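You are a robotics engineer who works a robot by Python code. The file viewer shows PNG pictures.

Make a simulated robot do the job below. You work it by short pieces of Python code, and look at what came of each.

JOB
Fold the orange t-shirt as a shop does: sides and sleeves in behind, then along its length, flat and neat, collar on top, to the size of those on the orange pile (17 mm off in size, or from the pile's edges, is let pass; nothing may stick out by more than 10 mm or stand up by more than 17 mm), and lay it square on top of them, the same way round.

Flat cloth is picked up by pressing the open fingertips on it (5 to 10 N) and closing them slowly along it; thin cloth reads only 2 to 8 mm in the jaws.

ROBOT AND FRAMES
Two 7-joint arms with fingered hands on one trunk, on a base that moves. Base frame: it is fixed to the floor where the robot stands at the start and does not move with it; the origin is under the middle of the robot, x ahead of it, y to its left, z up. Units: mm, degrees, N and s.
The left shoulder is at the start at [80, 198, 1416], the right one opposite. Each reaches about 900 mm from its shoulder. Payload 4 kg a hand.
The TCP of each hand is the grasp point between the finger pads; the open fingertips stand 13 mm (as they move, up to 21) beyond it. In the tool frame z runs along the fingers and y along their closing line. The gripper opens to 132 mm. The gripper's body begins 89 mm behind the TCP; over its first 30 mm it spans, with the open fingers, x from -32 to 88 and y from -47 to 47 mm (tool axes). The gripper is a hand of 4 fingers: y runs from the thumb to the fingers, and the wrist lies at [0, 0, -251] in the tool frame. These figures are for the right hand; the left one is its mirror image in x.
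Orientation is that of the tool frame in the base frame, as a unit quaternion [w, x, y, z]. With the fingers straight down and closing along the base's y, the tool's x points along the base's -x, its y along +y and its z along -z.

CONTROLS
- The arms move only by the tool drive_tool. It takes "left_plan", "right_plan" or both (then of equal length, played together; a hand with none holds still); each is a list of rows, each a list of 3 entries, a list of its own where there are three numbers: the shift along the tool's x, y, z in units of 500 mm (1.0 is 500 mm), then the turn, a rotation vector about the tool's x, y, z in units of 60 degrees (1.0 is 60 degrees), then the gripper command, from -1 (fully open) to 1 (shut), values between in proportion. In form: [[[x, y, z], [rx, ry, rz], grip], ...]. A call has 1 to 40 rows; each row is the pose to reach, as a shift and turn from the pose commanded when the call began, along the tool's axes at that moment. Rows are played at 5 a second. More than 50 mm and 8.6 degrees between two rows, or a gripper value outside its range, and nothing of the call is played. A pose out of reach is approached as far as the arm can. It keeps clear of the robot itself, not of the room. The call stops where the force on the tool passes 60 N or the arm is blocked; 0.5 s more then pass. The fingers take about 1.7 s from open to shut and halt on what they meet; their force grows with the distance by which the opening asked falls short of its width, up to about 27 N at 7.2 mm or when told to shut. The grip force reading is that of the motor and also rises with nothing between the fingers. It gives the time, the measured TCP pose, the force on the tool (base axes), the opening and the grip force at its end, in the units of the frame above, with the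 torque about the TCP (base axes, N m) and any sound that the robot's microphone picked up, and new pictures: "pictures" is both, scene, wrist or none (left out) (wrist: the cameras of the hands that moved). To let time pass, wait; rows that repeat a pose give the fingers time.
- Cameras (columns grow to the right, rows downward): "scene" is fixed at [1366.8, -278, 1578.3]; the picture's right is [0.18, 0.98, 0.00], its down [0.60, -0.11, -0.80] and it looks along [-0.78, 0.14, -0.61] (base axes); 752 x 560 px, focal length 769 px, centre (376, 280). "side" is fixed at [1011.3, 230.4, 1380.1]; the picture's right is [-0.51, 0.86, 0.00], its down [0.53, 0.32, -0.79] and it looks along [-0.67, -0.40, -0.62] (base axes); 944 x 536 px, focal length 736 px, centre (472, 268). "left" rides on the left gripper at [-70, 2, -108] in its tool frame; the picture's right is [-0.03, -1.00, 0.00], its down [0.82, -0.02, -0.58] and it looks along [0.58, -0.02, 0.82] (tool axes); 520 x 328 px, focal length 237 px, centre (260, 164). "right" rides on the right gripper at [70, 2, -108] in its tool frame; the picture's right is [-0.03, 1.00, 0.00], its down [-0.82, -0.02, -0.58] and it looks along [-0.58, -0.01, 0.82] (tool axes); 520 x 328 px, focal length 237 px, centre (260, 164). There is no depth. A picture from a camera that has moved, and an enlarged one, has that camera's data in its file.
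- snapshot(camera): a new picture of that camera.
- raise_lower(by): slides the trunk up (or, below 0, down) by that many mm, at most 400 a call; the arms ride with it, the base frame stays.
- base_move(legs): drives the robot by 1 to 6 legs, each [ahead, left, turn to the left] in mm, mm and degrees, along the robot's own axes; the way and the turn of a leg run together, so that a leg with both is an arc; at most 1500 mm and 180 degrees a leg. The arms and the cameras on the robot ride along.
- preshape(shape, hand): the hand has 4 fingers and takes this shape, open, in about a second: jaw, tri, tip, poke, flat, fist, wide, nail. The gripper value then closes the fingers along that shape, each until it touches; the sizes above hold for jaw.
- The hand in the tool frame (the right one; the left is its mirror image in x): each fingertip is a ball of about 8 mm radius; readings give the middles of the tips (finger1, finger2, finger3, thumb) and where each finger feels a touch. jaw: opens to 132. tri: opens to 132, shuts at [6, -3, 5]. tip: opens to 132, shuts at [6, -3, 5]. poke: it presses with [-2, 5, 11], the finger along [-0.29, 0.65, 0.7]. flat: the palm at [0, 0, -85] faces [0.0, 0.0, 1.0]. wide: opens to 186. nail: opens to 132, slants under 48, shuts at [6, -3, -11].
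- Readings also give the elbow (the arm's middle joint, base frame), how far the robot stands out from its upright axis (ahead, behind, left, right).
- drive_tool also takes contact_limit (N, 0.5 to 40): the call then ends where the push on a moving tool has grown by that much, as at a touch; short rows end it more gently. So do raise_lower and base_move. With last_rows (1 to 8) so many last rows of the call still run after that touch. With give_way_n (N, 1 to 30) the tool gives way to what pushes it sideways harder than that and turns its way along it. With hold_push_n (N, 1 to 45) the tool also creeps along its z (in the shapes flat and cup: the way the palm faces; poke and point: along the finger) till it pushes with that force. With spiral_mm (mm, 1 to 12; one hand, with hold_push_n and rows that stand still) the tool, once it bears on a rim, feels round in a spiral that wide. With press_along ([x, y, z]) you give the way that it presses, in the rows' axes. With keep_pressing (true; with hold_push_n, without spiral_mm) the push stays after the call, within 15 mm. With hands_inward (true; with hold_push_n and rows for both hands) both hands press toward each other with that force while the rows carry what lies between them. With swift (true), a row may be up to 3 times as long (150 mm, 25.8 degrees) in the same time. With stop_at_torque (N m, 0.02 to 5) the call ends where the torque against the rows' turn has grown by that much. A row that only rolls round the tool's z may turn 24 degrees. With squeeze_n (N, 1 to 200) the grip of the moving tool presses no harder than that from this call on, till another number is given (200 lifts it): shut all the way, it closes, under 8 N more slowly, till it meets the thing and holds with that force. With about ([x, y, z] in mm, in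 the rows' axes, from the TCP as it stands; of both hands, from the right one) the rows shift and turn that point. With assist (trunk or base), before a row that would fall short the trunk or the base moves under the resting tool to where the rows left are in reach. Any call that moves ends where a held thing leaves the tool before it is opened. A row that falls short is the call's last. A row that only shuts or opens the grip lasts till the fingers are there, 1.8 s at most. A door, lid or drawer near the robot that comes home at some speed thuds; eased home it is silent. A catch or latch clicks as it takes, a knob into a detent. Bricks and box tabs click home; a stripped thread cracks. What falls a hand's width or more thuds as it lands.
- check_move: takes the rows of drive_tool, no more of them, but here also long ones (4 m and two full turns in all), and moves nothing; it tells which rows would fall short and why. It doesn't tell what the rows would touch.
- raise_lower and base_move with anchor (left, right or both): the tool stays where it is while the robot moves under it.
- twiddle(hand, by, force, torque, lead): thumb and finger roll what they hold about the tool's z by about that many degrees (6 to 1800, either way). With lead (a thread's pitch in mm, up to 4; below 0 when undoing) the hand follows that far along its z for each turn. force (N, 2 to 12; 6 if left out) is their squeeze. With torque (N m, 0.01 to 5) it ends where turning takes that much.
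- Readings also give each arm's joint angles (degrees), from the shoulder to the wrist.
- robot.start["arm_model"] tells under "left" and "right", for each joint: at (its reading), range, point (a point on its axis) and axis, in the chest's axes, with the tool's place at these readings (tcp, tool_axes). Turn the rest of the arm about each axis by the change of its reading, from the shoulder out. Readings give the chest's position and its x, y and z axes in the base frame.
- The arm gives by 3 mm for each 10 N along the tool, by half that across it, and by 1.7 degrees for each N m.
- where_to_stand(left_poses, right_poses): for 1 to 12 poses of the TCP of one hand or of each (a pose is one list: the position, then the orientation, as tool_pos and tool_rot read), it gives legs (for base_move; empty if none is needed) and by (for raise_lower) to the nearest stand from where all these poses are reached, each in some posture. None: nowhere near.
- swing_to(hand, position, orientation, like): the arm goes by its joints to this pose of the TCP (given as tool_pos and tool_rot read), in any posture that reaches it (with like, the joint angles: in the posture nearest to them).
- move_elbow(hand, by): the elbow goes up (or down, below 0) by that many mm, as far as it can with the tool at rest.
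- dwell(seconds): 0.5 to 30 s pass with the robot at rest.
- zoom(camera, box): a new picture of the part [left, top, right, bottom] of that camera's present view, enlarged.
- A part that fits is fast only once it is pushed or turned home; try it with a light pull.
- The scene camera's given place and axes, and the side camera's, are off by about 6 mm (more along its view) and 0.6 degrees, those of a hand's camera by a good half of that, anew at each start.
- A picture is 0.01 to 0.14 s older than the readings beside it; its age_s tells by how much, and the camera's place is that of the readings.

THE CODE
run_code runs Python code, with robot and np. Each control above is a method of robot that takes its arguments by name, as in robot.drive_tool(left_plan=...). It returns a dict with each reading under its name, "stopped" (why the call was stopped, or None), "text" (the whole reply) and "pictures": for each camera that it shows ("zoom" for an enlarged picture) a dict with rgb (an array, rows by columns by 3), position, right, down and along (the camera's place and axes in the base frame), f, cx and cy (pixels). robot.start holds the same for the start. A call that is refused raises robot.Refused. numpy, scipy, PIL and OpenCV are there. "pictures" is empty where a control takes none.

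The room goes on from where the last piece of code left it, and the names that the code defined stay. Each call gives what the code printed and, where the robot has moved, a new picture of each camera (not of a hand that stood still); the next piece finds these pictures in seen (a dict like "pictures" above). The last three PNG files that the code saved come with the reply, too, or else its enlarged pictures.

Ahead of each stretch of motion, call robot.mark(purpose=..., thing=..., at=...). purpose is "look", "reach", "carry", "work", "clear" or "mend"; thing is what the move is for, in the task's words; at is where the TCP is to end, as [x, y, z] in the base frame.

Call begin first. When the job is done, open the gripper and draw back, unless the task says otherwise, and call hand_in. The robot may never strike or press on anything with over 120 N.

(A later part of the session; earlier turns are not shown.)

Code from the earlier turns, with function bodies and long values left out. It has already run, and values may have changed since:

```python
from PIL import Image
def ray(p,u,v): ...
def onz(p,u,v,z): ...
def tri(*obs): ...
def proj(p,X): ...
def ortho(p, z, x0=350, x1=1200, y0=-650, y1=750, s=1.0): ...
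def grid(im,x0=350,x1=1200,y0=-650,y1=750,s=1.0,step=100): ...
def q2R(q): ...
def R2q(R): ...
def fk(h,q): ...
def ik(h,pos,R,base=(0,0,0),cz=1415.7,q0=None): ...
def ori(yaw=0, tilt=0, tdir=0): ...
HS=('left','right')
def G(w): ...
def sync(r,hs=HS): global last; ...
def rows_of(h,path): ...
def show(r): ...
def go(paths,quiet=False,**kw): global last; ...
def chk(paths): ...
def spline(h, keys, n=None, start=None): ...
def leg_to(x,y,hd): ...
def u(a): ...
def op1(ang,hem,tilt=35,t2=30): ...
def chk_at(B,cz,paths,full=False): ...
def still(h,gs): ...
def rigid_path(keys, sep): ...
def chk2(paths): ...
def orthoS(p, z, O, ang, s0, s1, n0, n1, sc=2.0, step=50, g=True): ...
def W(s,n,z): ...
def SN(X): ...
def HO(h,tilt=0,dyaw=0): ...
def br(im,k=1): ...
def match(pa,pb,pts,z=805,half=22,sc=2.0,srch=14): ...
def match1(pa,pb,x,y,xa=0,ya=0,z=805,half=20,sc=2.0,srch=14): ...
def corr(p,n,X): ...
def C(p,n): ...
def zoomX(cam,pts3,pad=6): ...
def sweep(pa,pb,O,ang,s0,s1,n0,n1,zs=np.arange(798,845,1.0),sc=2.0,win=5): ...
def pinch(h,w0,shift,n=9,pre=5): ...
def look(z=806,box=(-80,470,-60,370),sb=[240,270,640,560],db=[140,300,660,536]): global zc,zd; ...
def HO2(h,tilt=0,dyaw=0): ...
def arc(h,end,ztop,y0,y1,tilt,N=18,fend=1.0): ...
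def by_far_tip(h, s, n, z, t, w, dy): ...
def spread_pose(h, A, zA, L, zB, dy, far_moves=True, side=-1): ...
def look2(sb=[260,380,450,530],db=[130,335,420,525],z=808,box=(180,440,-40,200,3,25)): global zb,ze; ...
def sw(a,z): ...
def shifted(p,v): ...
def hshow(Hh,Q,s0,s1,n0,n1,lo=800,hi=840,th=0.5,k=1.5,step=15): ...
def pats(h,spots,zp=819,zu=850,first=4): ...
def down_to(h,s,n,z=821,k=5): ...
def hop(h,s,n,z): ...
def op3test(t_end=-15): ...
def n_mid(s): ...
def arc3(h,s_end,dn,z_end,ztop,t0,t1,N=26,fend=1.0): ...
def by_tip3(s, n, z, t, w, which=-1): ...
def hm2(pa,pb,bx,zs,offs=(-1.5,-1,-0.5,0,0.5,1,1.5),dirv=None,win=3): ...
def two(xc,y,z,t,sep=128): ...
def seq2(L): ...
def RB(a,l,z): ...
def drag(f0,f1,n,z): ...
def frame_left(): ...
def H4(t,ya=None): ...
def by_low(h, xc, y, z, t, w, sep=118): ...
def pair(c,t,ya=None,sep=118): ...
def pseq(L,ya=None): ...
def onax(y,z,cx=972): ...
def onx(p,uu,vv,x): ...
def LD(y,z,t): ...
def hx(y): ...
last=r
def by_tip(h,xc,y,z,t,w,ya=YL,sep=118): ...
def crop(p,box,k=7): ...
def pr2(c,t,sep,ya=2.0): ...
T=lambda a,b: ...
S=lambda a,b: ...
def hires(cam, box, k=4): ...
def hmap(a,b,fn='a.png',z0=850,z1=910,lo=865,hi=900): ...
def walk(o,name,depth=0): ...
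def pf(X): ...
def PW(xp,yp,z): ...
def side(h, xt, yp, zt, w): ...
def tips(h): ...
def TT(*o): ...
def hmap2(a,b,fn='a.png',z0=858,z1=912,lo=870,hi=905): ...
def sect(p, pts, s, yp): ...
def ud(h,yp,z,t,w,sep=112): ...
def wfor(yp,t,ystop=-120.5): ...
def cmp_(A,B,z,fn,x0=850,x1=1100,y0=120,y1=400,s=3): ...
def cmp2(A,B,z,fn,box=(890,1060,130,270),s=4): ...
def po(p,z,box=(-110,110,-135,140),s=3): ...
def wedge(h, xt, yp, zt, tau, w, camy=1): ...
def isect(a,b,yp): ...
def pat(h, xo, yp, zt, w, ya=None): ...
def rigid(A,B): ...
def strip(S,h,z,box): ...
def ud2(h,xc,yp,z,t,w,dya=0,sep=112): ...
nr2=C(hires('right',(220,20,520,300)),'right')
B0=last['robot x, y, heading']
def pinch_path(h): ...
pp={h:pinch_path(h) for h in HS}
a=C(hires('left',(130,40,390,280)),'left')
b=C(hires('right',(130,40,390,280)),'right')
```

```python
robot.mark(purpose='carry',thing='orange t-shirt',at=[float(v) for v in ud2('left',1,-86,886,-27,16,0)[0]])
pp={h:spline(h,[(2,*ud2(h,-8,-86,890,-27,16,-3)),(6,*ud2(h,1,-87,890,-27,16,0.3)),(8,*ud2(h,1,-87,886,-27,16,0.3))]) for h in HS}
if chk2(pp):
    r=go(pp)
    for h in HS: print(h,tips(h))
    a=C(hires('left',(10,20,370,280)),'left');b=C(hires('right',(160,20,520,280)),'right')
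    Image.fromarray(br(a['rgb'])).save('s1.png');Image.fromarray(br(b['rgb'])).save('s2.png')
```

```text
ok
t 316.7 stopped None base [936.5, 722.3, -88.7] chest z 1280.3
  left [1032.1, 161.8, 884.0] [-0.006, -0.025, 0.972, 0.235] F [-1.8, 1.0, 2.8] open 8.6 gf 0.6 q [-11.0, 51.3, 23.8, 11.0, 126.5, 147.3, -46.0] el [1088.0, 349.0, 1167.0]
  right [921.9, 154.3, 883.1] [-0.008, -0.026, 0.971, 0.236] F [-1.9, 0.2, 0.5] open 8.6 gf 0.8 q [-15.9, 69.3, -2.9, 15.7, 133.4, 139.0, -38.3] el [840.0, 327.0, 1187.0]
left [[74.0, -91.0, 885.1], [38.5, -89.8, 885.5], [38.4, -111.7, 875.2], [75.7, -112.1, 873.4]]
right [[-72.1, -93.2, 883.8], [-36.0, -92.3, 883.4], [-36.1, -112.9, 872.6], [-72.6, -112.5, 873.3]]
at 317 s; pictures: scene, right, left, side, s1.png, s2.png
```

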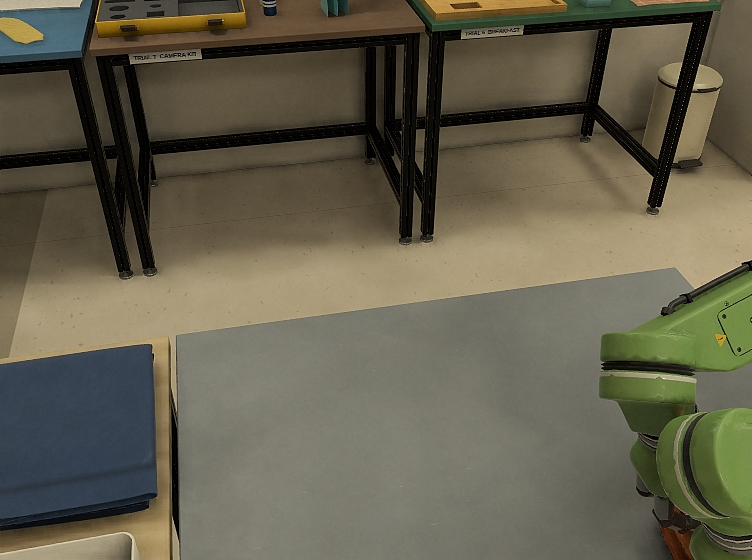

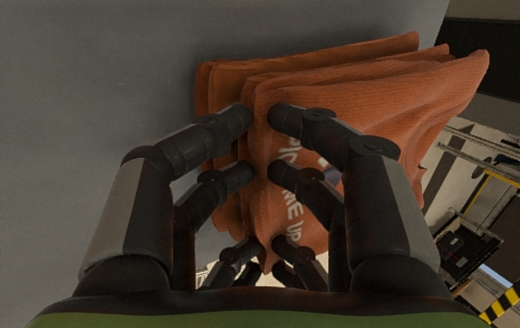

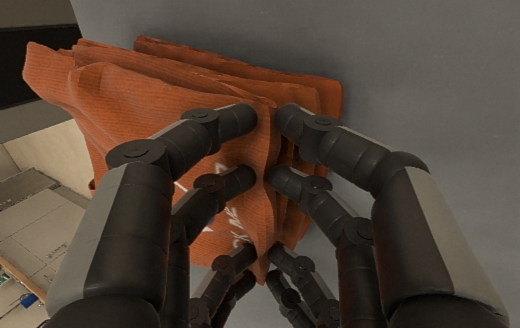

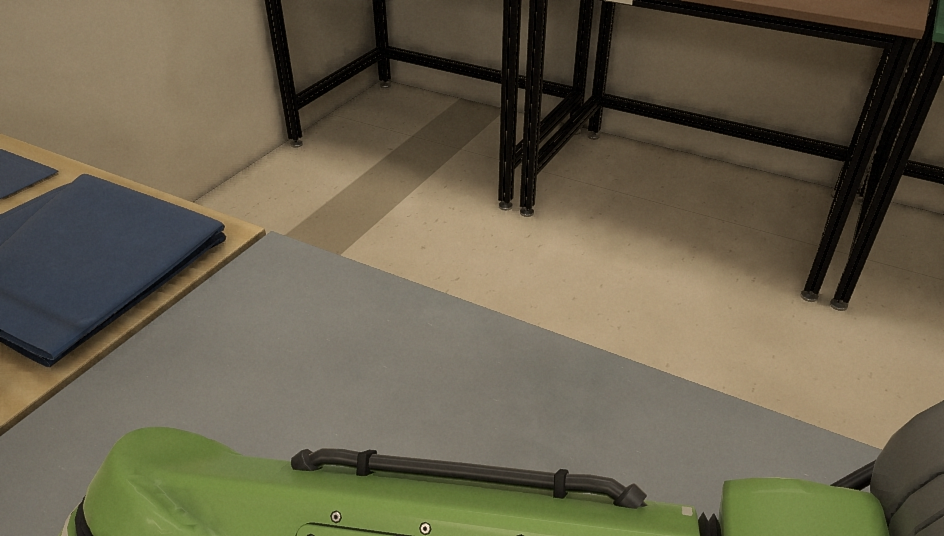

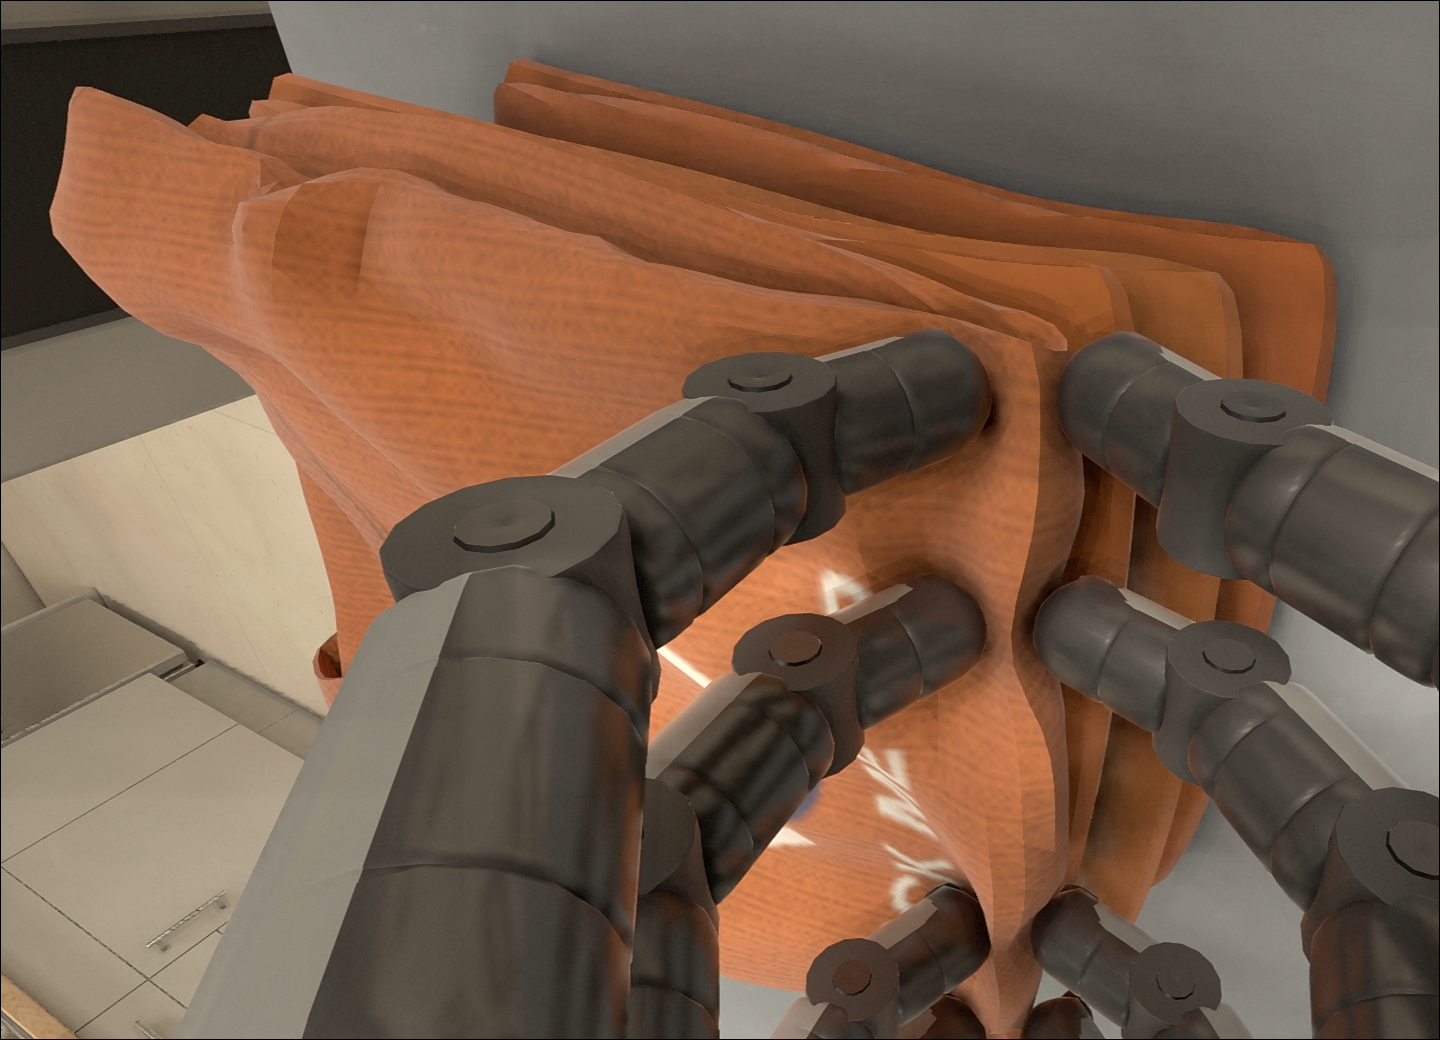

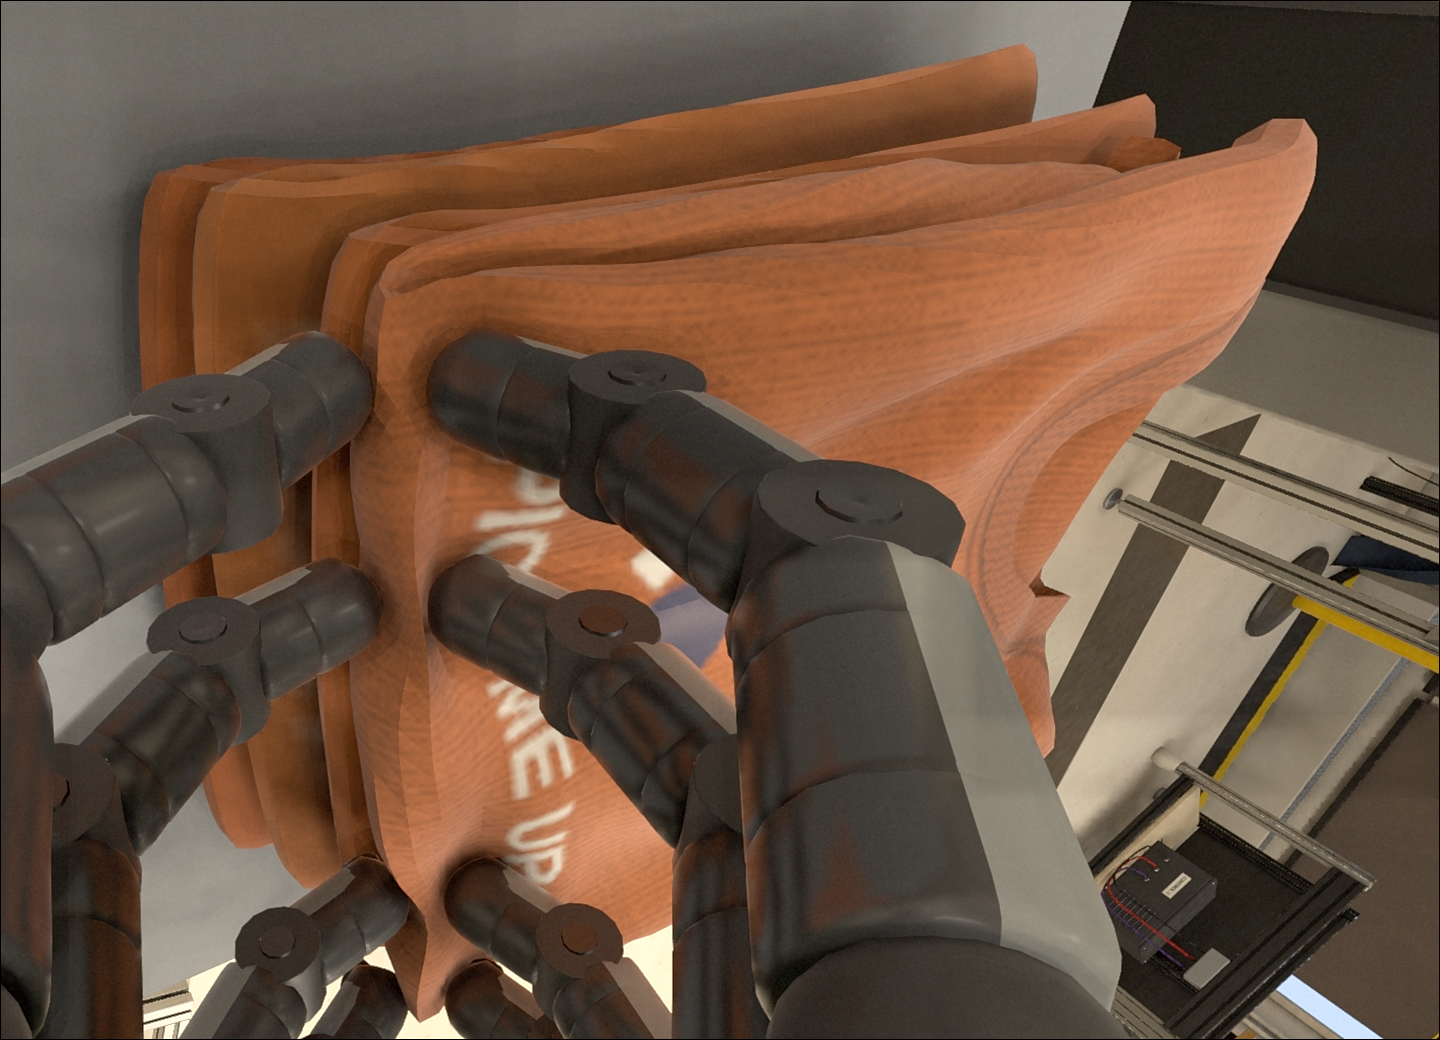

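```python
for z in (872,880,886): print(z,'near',pf(onz(b,388,285,z)),'far',pf(onz(a,1055,345,z)))
print('slab near',pf(onz(b,352,235,854)),'slab far',pf(onz(a,1108,268,854)))
for nm,p,pts in (('R side low',b,[(400,250),(480,222),(600,205),(750,182),(920,158),(1100,168)]),('R side up',b,[(480,272),(650,264),(800,243),(1000,208),(1200,155),(1290,120)]),('L side low',a,[(1040,320),(940,282),(800,230),(600,165),(420,113),(310,108),(205,116)]),('L side up',a,[(940,322),(850,296),(650,262),(500,210),(380,170),(250,200),(80,88)])):
    z=870 if 'low' in nm else 885
    print(nm,[pf(onz(p,u_,v_,z)) for u_,v_ in pts])
print(last['text'][:1500])
```

```text
872 near [-84.6, -100.6] far [80.1, -103.8]
880 near [-87.5, -104.4] far [83.5, -107.2]
886 near [-89.7, -107.4] far [86.1, -109.8]
slab near [-86.4, -97.5] slab far [85.2, -103.3]
R side low [[-88.2, -97.6], [-90.1, -85.1], [-89.6, -64.7], [-89.1, -35.6], [-88.2, 3.4], [-80.0, 58.4]]
R side up [[-88.7, -94.1], [-85.3, -67.1], [-83.8, -38.9], [-82.6, 6.3], [-84.6, 61.2], [-87.8, 88.3]]
L side low [[82.2, -100.6], [84.6, -85.7], [88.0, -63.1], [92.2, -26.3], [95.5, 12.8], [93.4, 42.9], [88.6, 78.2]]
L side up [[85.4, -94.4], [86.3, -81.7], [85.1, -49.1], [88.0, -21.2], [90.4, 4.1], [80.7, 43.7], [94.6, 84.7]]
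time: 316.7
left_tool_pos: [1032.1, 161.8, 884.0]
left_tool_rot: [-0.006, -0.025, 0.972, 0.235]
left_force: [-1.8, 1.0, 2.8]
left_moment: [-0.2, -0.67, 0.13]
left_opening: 8.6
left_gripper_force: 0.6
left_shape: jaw
left_fingertips: [[-17.6, 11.5, 4.7], [17.9, 12.7, 4.8], [18.0, -11.5, 4.0], [-19.3, -12.6, 5.5]]
left_joint angles: [-11.0, 51.3, 23.8, 11.0, 126.5, 147.3, -46.0]
left_elbow: [1088.0, 349.0, 1167.0]
right_tool_pos: [921.9, 154.3, 883.1]
right_tool_rot: [-0.008, -0.026, 0.971, 0.236]
right_force: [-1.9, 0.2, 0.5]
right_moment: [-0.12, -0.28, -0.24]
right_opening: 8.6
right_gripper_force: 0.8
right_shape: jaw
right_fingertips: [[18.0, 10.7, 4.8], [-18.1, 11.4, 5.5], [-18.0, -11.9, 5.6], [18.5, -11.3, 5.3]]
right_joint angles: [-15.9, 69.3, -2.9, 15.7, 133.4, 139.0, -38.3]
right_elbow: [840.0, 327.0, 1187.0]
left joints allow a turn about the tool's z of: [130.0, -230.0]
right joints allow a turn about the tool's z of: [210.0, -140.0]
trunk travel left (down, up): [-691.0, 149.0]
robot x, y, heading: [936.5, 722.3, -88.7]
stands out: [740.0, 280.0, 280.0, 280.0]
chest position: [938.7, 717.8, 1280.3]
chest axes: [[0.0254, -0.9997, -0.0039], [0.9997, 0.0254, -0.0002], [0.0003, -0.0039, 1.0]]
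stops so far: 1
at 317 s; pictures: none, as the robot has not moved
```

```python
robot.mark(purpose='clear',thing='orange t-shirt',at=[float(v) for v in ud2('left',1,-96,886,-14,60,0)[0]])
pp={h:[ud2(h,1,y,z,t,w,0.3) for y,z,t,w in ((-89,886,-26,22),(-90,886,-24,29),(-91,886,-22,36),(-92,886,-20,43),(-93,886,-18,50),(-95,886,-16,55),(-97,886,-14,60))] for h in HS}
if chk2(pp):
    r=go(pp)
    for h in HS: print(h,tips(h))
    a=C(hires('left',(10,20,370,290)),'left');b=C(hires('right',(160,20,520,290)),'right')
    Image.fromarray(br(a['rgb'])).save('s1.png');Image.fromarray(br(b['rgb'])).save('s2.png')
```

```text
ok
t 318.5 stopped None base [936.5, 722.3, -88.7] chest z 1280.3
  left [1034.2, 131.2, 882.3] [-0.005, -0.03, 0.992, 0.124] F [0.3, 2.0, 0.8] open 59.2 gf 0.1 q [-11.3, 38.7, 32.9, 24.7, 128.0, 142.1, -41.4] el [1091.0, 376.0, 1131.0]
  right [923.9, 124.9, 881.8] [-0.007, -0.026, 0.992, 0.125] F [-2.8, 0.2, 0.8] open 58.1 gf 0.1 q [-16.6, 48.1, 18.0, 29.6, 128.7, 141.1, -38.9] el [833.0, 359.0, 1133.0]
left [[74.7, -96.2, 886.8], [38.1, -96.7, 886.3], [38.6, -169.0, 867.9], [76.5, -168.8, 867.9]]
right [[-71.8, -97.3, 886.0], [-36.0, -97.4, 885.6], [-35.8, -168.8, 867.9], [-71.8, -170.1, 867.6]]
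at 319 s; pictures: scene, right, left, side, s1.png, s2.png
```

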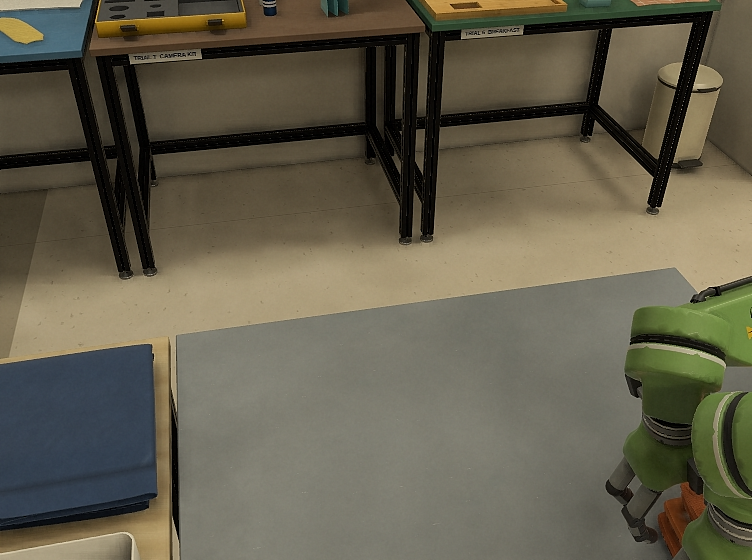

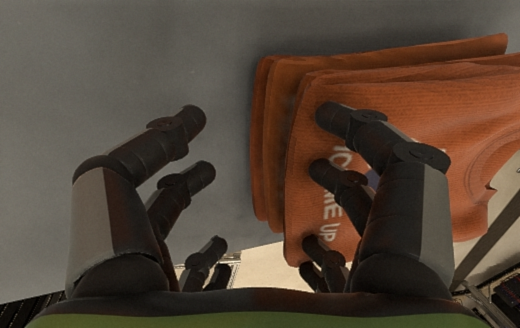

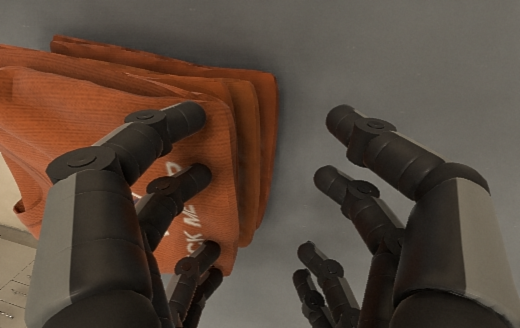

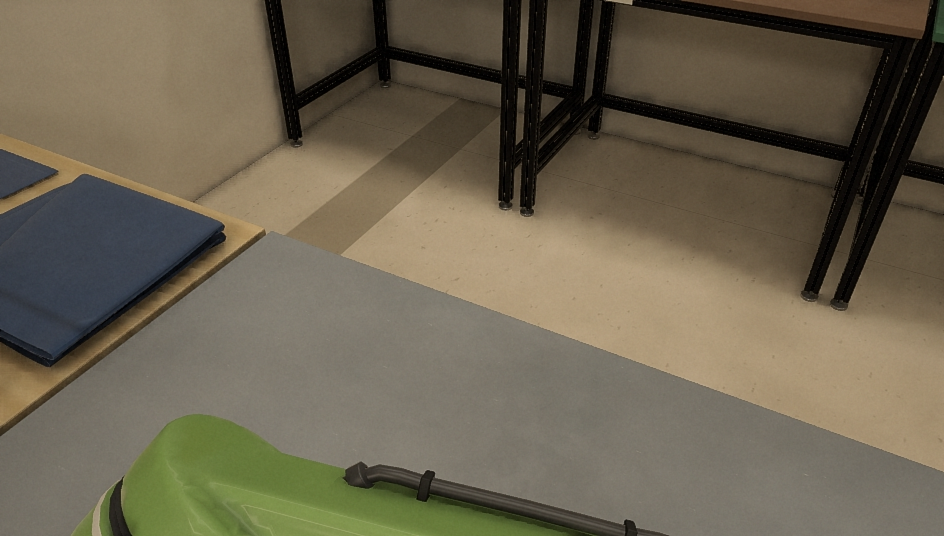

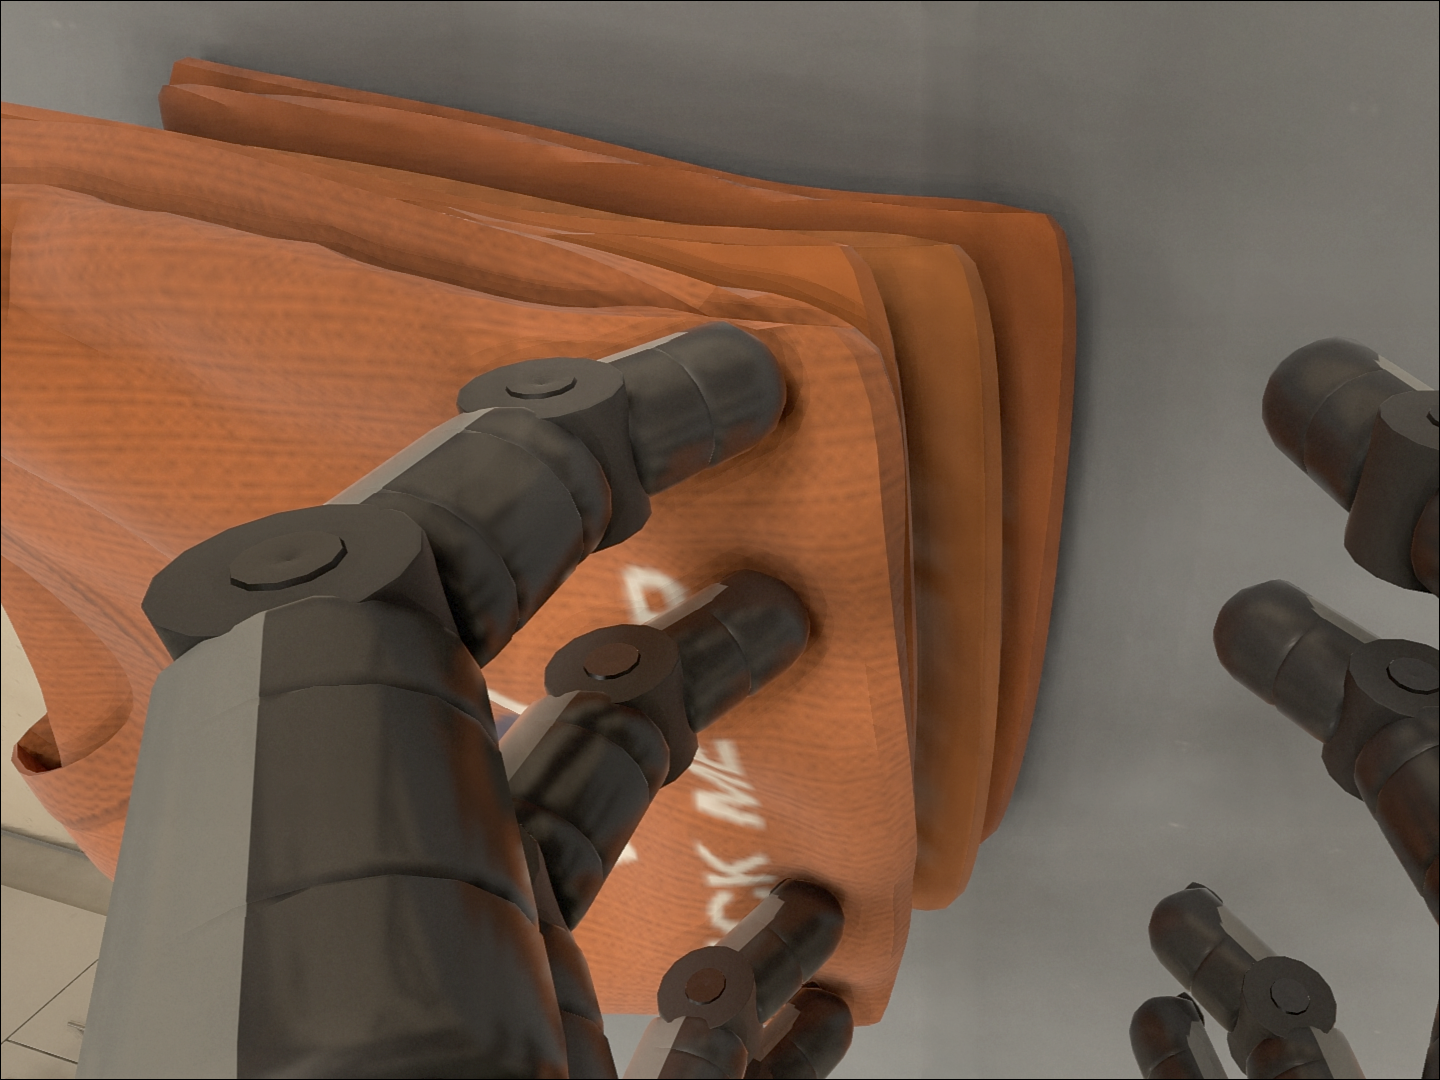

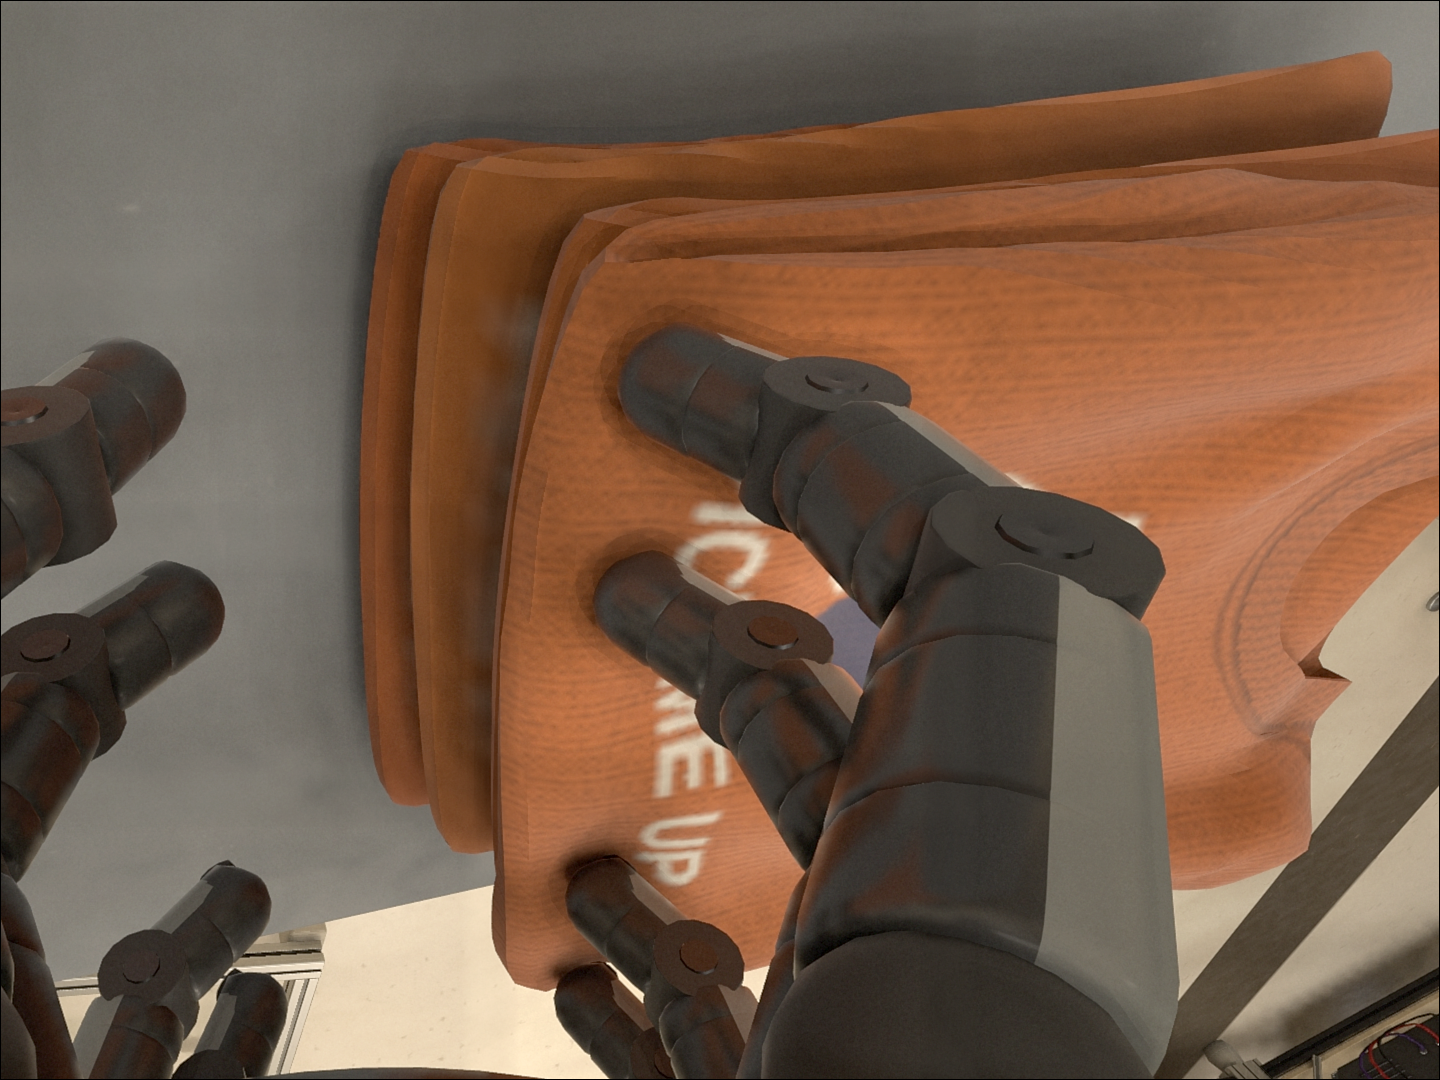

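```python
for k,(a_,b_) in {'nose near':((876,1018),(602,262)),'nose far':((850,330),(520,985)),'mid far':((960,247),(455,848)),'mid near':((948,905),(462,168)),'bot far':((1046,215),(398,802)),'bot near':((990,836),(410,152))}.items(): print(k,TT((a,*a_,1),(b,*b_,1)))
print('slab near',pf(onz(b,585,215,854)),'slab far',pf(onz(a,846,247,854)))
for z in (868,874):
    print(z,[pf(onz(a,u_,v_,z)) for u_,v_ in ((880,352),(900,450),(908,600),(916,780),(908,930),(885,1015))])
    print(z,[pf(onz(b,u_,v_,z)) for u_,v_ in ((580,285),(545,400),(515,500),(500,640),(494,850),(495,950))])
print('table edge',onz(a,0,0,800),[onz(nr2,u_,v_,800).round(0) for u_,v_ in ((1190,5),(1140,100))])
B0=tuple(last['robot x, y, heading'])
for t in (0,3):
    chk_at(B0,1280,{h:[ud2(h,-3,-125,892,-8,85,-1)[:2],ud2(h,-3,-147,872,t,110,-2.5)[:2]] for h in HS})
    chk_at(B0,1223,{h:[ud2(h,-3,-147,815,t,110,-2.5)[:2],ud2(h,-3,-105,815,t,110,-2.5)[:2]] for h in HS})
```

```text
nose near ([-85.9, -105.5, 874.2], [1.3, 1.3])
nose far ([80.6, -109.7, 875.4], [1.4, 1.4])
mid far ([80.1, -112.6, 834.1], [1.1, 1.1])
mid near ([-91.0, -112.6, 836.6], [0.3, 0.3])
bot far ([81.3, -122.9, 813.7], [0.7, 0.7])
bot near ([-89.3, -116.5, 813.1], [1.6, 1.6])
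slab near [-86.6, -98.0] slab far [84.5, -102.3]
868 [[75.1, -112.3], [60.4, -114.8], [33.1, -115.4], [-9.1, -116.0], [-57.3, -113.3], [-94.3, -106.6]]
868 [[-80.8, -104.2], [-63.6, -108.4], [-46.6, -112.5], [-17.8, -114.0], [40.1, -113.4], [76.9, -111.9]]
874 [[77.7, -114.6], [63.8, -117.0], [37.9, -117.5], [-2.2, -118.1], [-47.9, -115.5], [-83.0, -109.2]]
874 [[-82.9, -106.9], [-66.5, -110.9], [-50.4, -114.8], [-23.0, -116.3], [32.2, -115.6], [67.2, -114.3]]
table edge [1064.41844419  387.36682511  800.        ] [array([870., 430., 800.]), array([892., 430., 800.])]
(936.5, 722.3, -88.7) 1280 ok
(936.5, 722.3, -88.7) 1223 ok
(936.5, 722.3, -88.7) 1280 ok
(936.5, 722.3, -88.7) 1223 ok
at 319 s; pictures: scene, side
```

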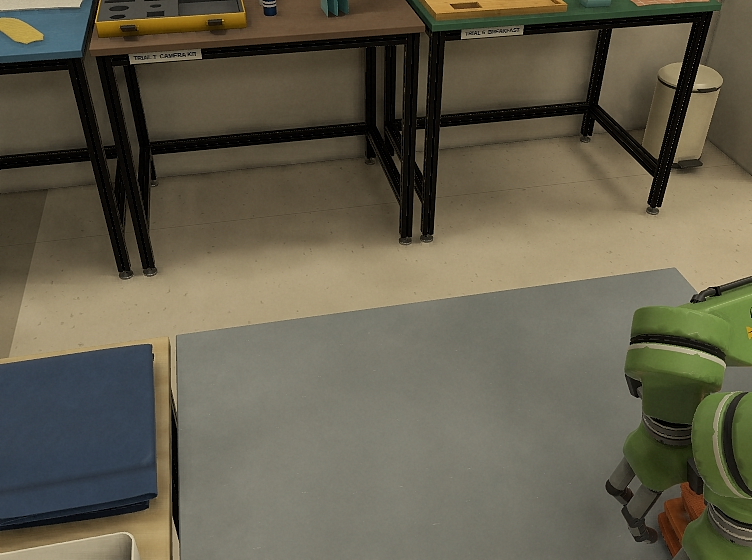

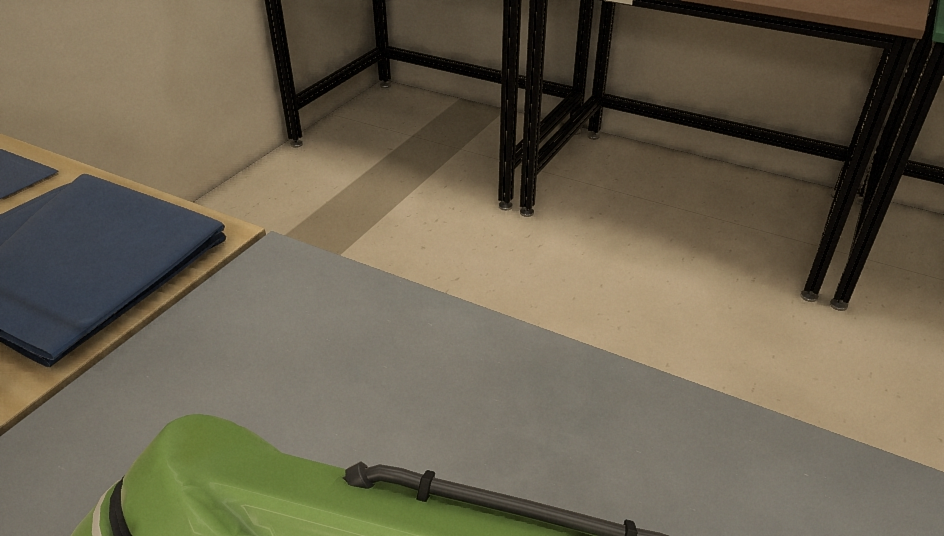

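```python
robot.mark(purpose='mend',thing='orange pile',at=[float(v) for v in ud2('left',-3,-147,815,1,112,-2)[0]])
pp={h:spline(h,[(2,*ud2(h,0,-103,895,-12,64,0)),(5,*ud2(h,-2,-135,892,-5,90,-1)),(8,*ud2(h,-3,-149,872,1,112,-2))]) for h in HS}
if chk2(pp):
    r=go(pp)
    for h in HS: print(h,tips(h))
    zt=min(t[2] for h in HS for t in tips(h))
    if not r['stopped'] and max(t[1] for h in HS for t in tips(h))<-141:
        r=robot.raise_lower(by=-(zt-813.5));sync(r);show(r)
        for h in HS: print(h,tips(h))
        a=C(hires('left',(0,20,260,290)),'left');b=C(hires('right',(260,20,520,290)),'right')
        Image.fromarray(br(a['rgb'])).save('s1.png');Image.fromarray(br(b['rgb'])).save('s2.png')
```

```text
ok
t 320.6 stopped None base [936.5, 722.4, -88.7] chest z 1280.3
  left [1031.2, 50.8, 878.4] [-0.003, -0.01, 1.0, -0.009] F [0.7, 1.7, 0.3] open 105.7 gf 0.1 q [-11.6, 47.0, 17.7, 33.1, 139.7, 119.0, -29.0] el [1086.0, 362.0, 1127.0]
  right [920.8, 48.5, 877.4] [-0.003, -0.006, 1.0, -0.004] F [-3.1, 0.7, 0.1] open 106.4 gf 0.1 q [-15.6, 55.2, 5.9, 35.0, 140.1, 117.5, -23.1] el [832.0, 349.0, 1135.0]
left [[70.3, -151.9, 871.2], [33.2, -150.5, 872.8], [29.9, -276.6, 872.9], [65.9, -278.3, 874.4]]
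right [[-76.3, -147.7, 870.3], [-40.1, -146.9, 870.9], [-45.9, -274.6, 873.3], [-81.6, -273.3, 872.2]]
t 321.9 stopped None base [936.5, 722.3, -88.7] chest z 1224.0
  left [1031.2, 51.1, 822.9] [-0.003, -0.01, 1.0, -0.01] F [-0.2, 0.1, 1.3] open 112.1 gf 0.1 q [-11.6, 47.1, 17.5, 33.4, 139.6, 119.1, -29.1] el [1087.0, 362.0, 1070.0]
  right [920.4, 49.1, 821.8] [-0.002, -0.006, 1.0, -0.005] F [-2.3, 0.8, -0.3] open 110.7 gf 0.1 q [-15.6, 55.3, 4.9, 36.4, 139.7, 118.1, -23.6] el [831.0, 349.0, 1076.0]
left [[69.7, -151.3, 815.6], [34.0, -150.1, 816.4], [29.3, -277.5, 817.9], [65.8, -278.3, 819.1]]
right [[-76.6, -147.1, 814.6], [-40.5, -146.3, 815.2], [-45.9, -274.3, 817.3], [-82.0, -272.7, 816.7]]
at 322 s; pictures: scene, right, left, side, s1.png, s2.png
```

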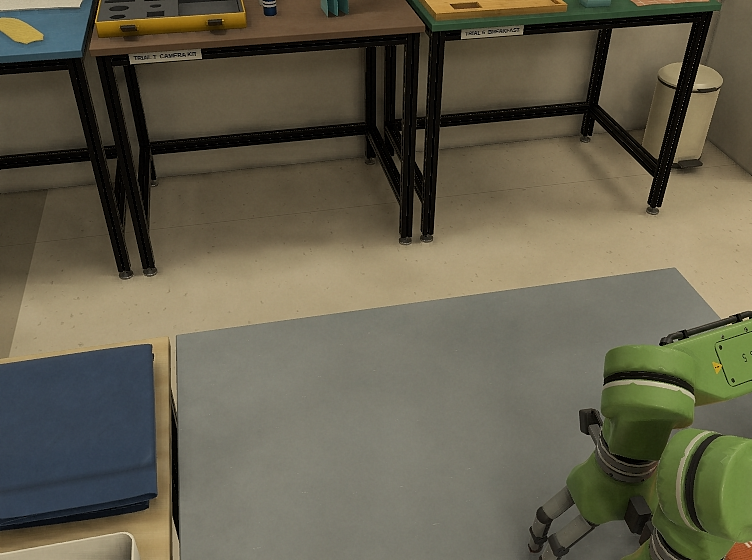

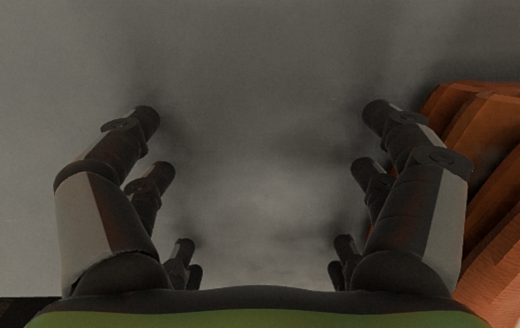

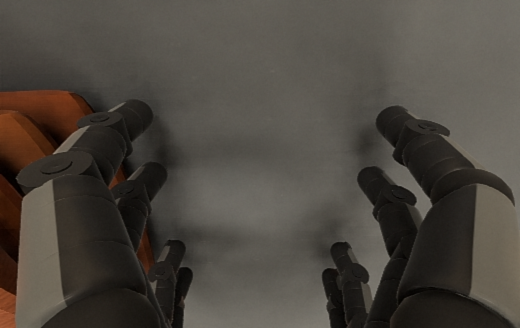

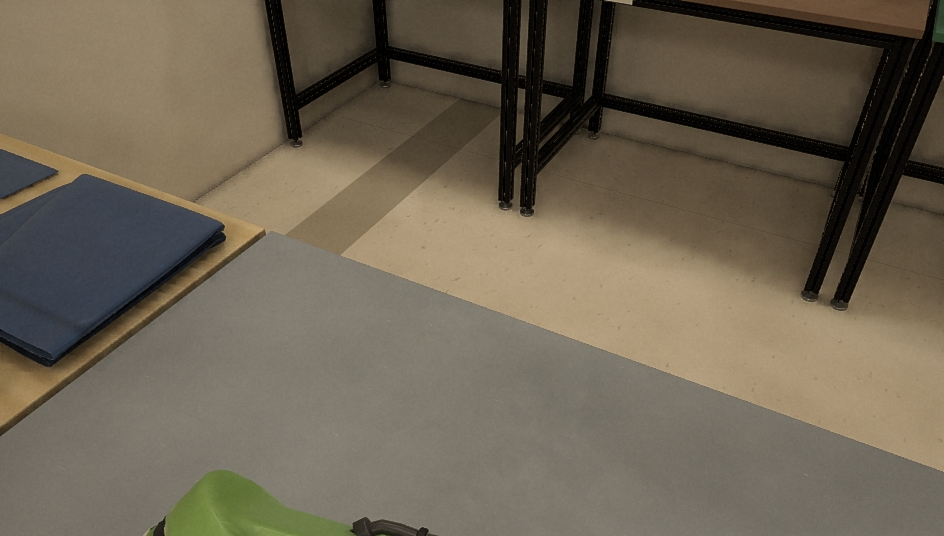

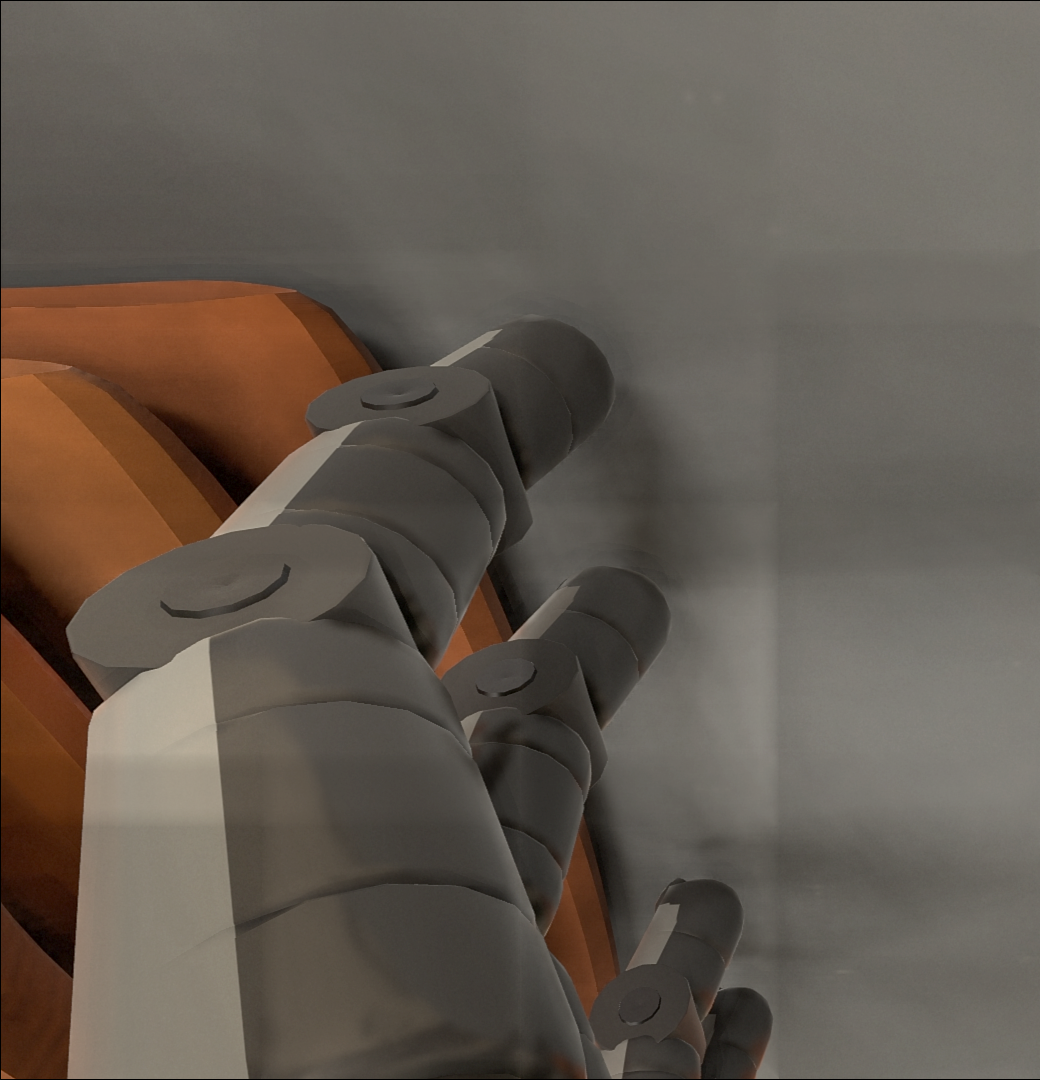

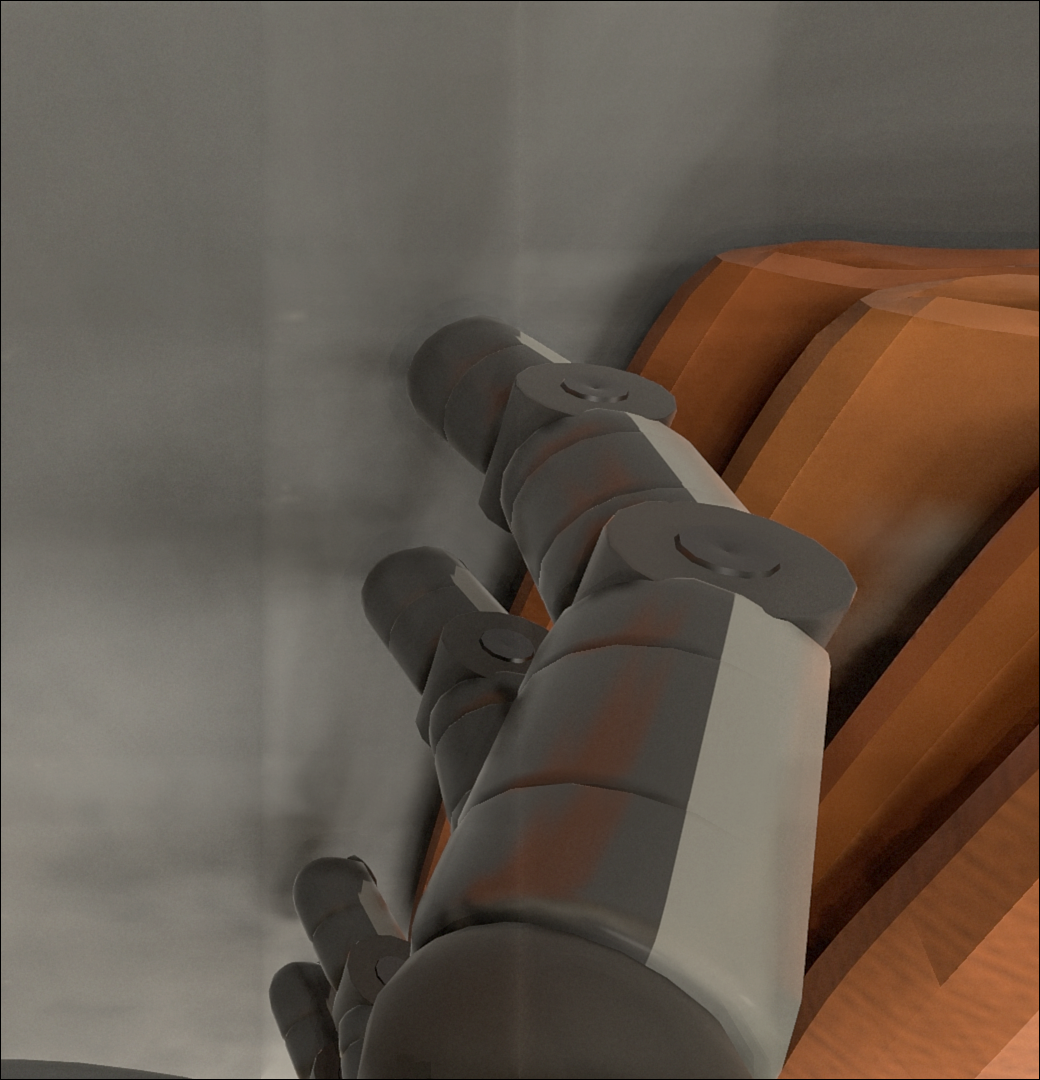

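```python
robot.mark(purpose='mend',thing='orange pile',at=[float(v) for v in ud2('left',-3,-109,813,1,112,-2)[0]])
pp={h:spline(h,[(2,*ud2(h,-3,-139,813,1,112,-2)),(12,*ud2(h,-3,-109,813,1,112,-2))]) for h in HS}
if chk2(pp):
    r=go(pp)
    for h in HS: print(h,tips(h))
    a=C(hires('left',(0,20,260,290)),'left');b=C(hires('right',(260,20,520,290)),'right')
    Image.fromarray(br(a['rgb'])).save('s1.png');Image.fromarray(br(b['rgb'])).save('s2.png')
```

```text
ok
t 324.8 stopped None base [936.5, 722.4, -88.7] chest z 1223.9
  left [1030.7, 90.7, 818.7] [0.002, -0.01, 1.0, -0.01] F [-1.3, 0.6, 0.1] open 112.1 gf 0.0 q [-12.6, 32.2, 29.4, 42.3, 133.2, 128.9, -34.1] el [1089.0, 398.0, 1034.0]
  right [918.6, 88.5, 818.6] [0.002, -0.01, 1.0, -0.01] F [-3.4, -2.3, -0.1] open 112.5 gf 0.0 q [-16.4, 38.9, 16.4, 49.8, 132.3, 130.7, -30.8] el [824.0, 386.0, 1028.0]
left [[71.4, -111.8, 811.6], [35.7, -110.5, 812.1], [31.0, -237.9, 813.5], [67.5, -238.7, 815.0]]
right [[-76.8, -107.8, 810.6], [-40.8, -106.1, 810.8], [-45.0, -234.8, 814.8], [-81.0, -233.6, 814.7]]
at 325 s; pictures: scene, right, left, side, s1.png, s2.png
```

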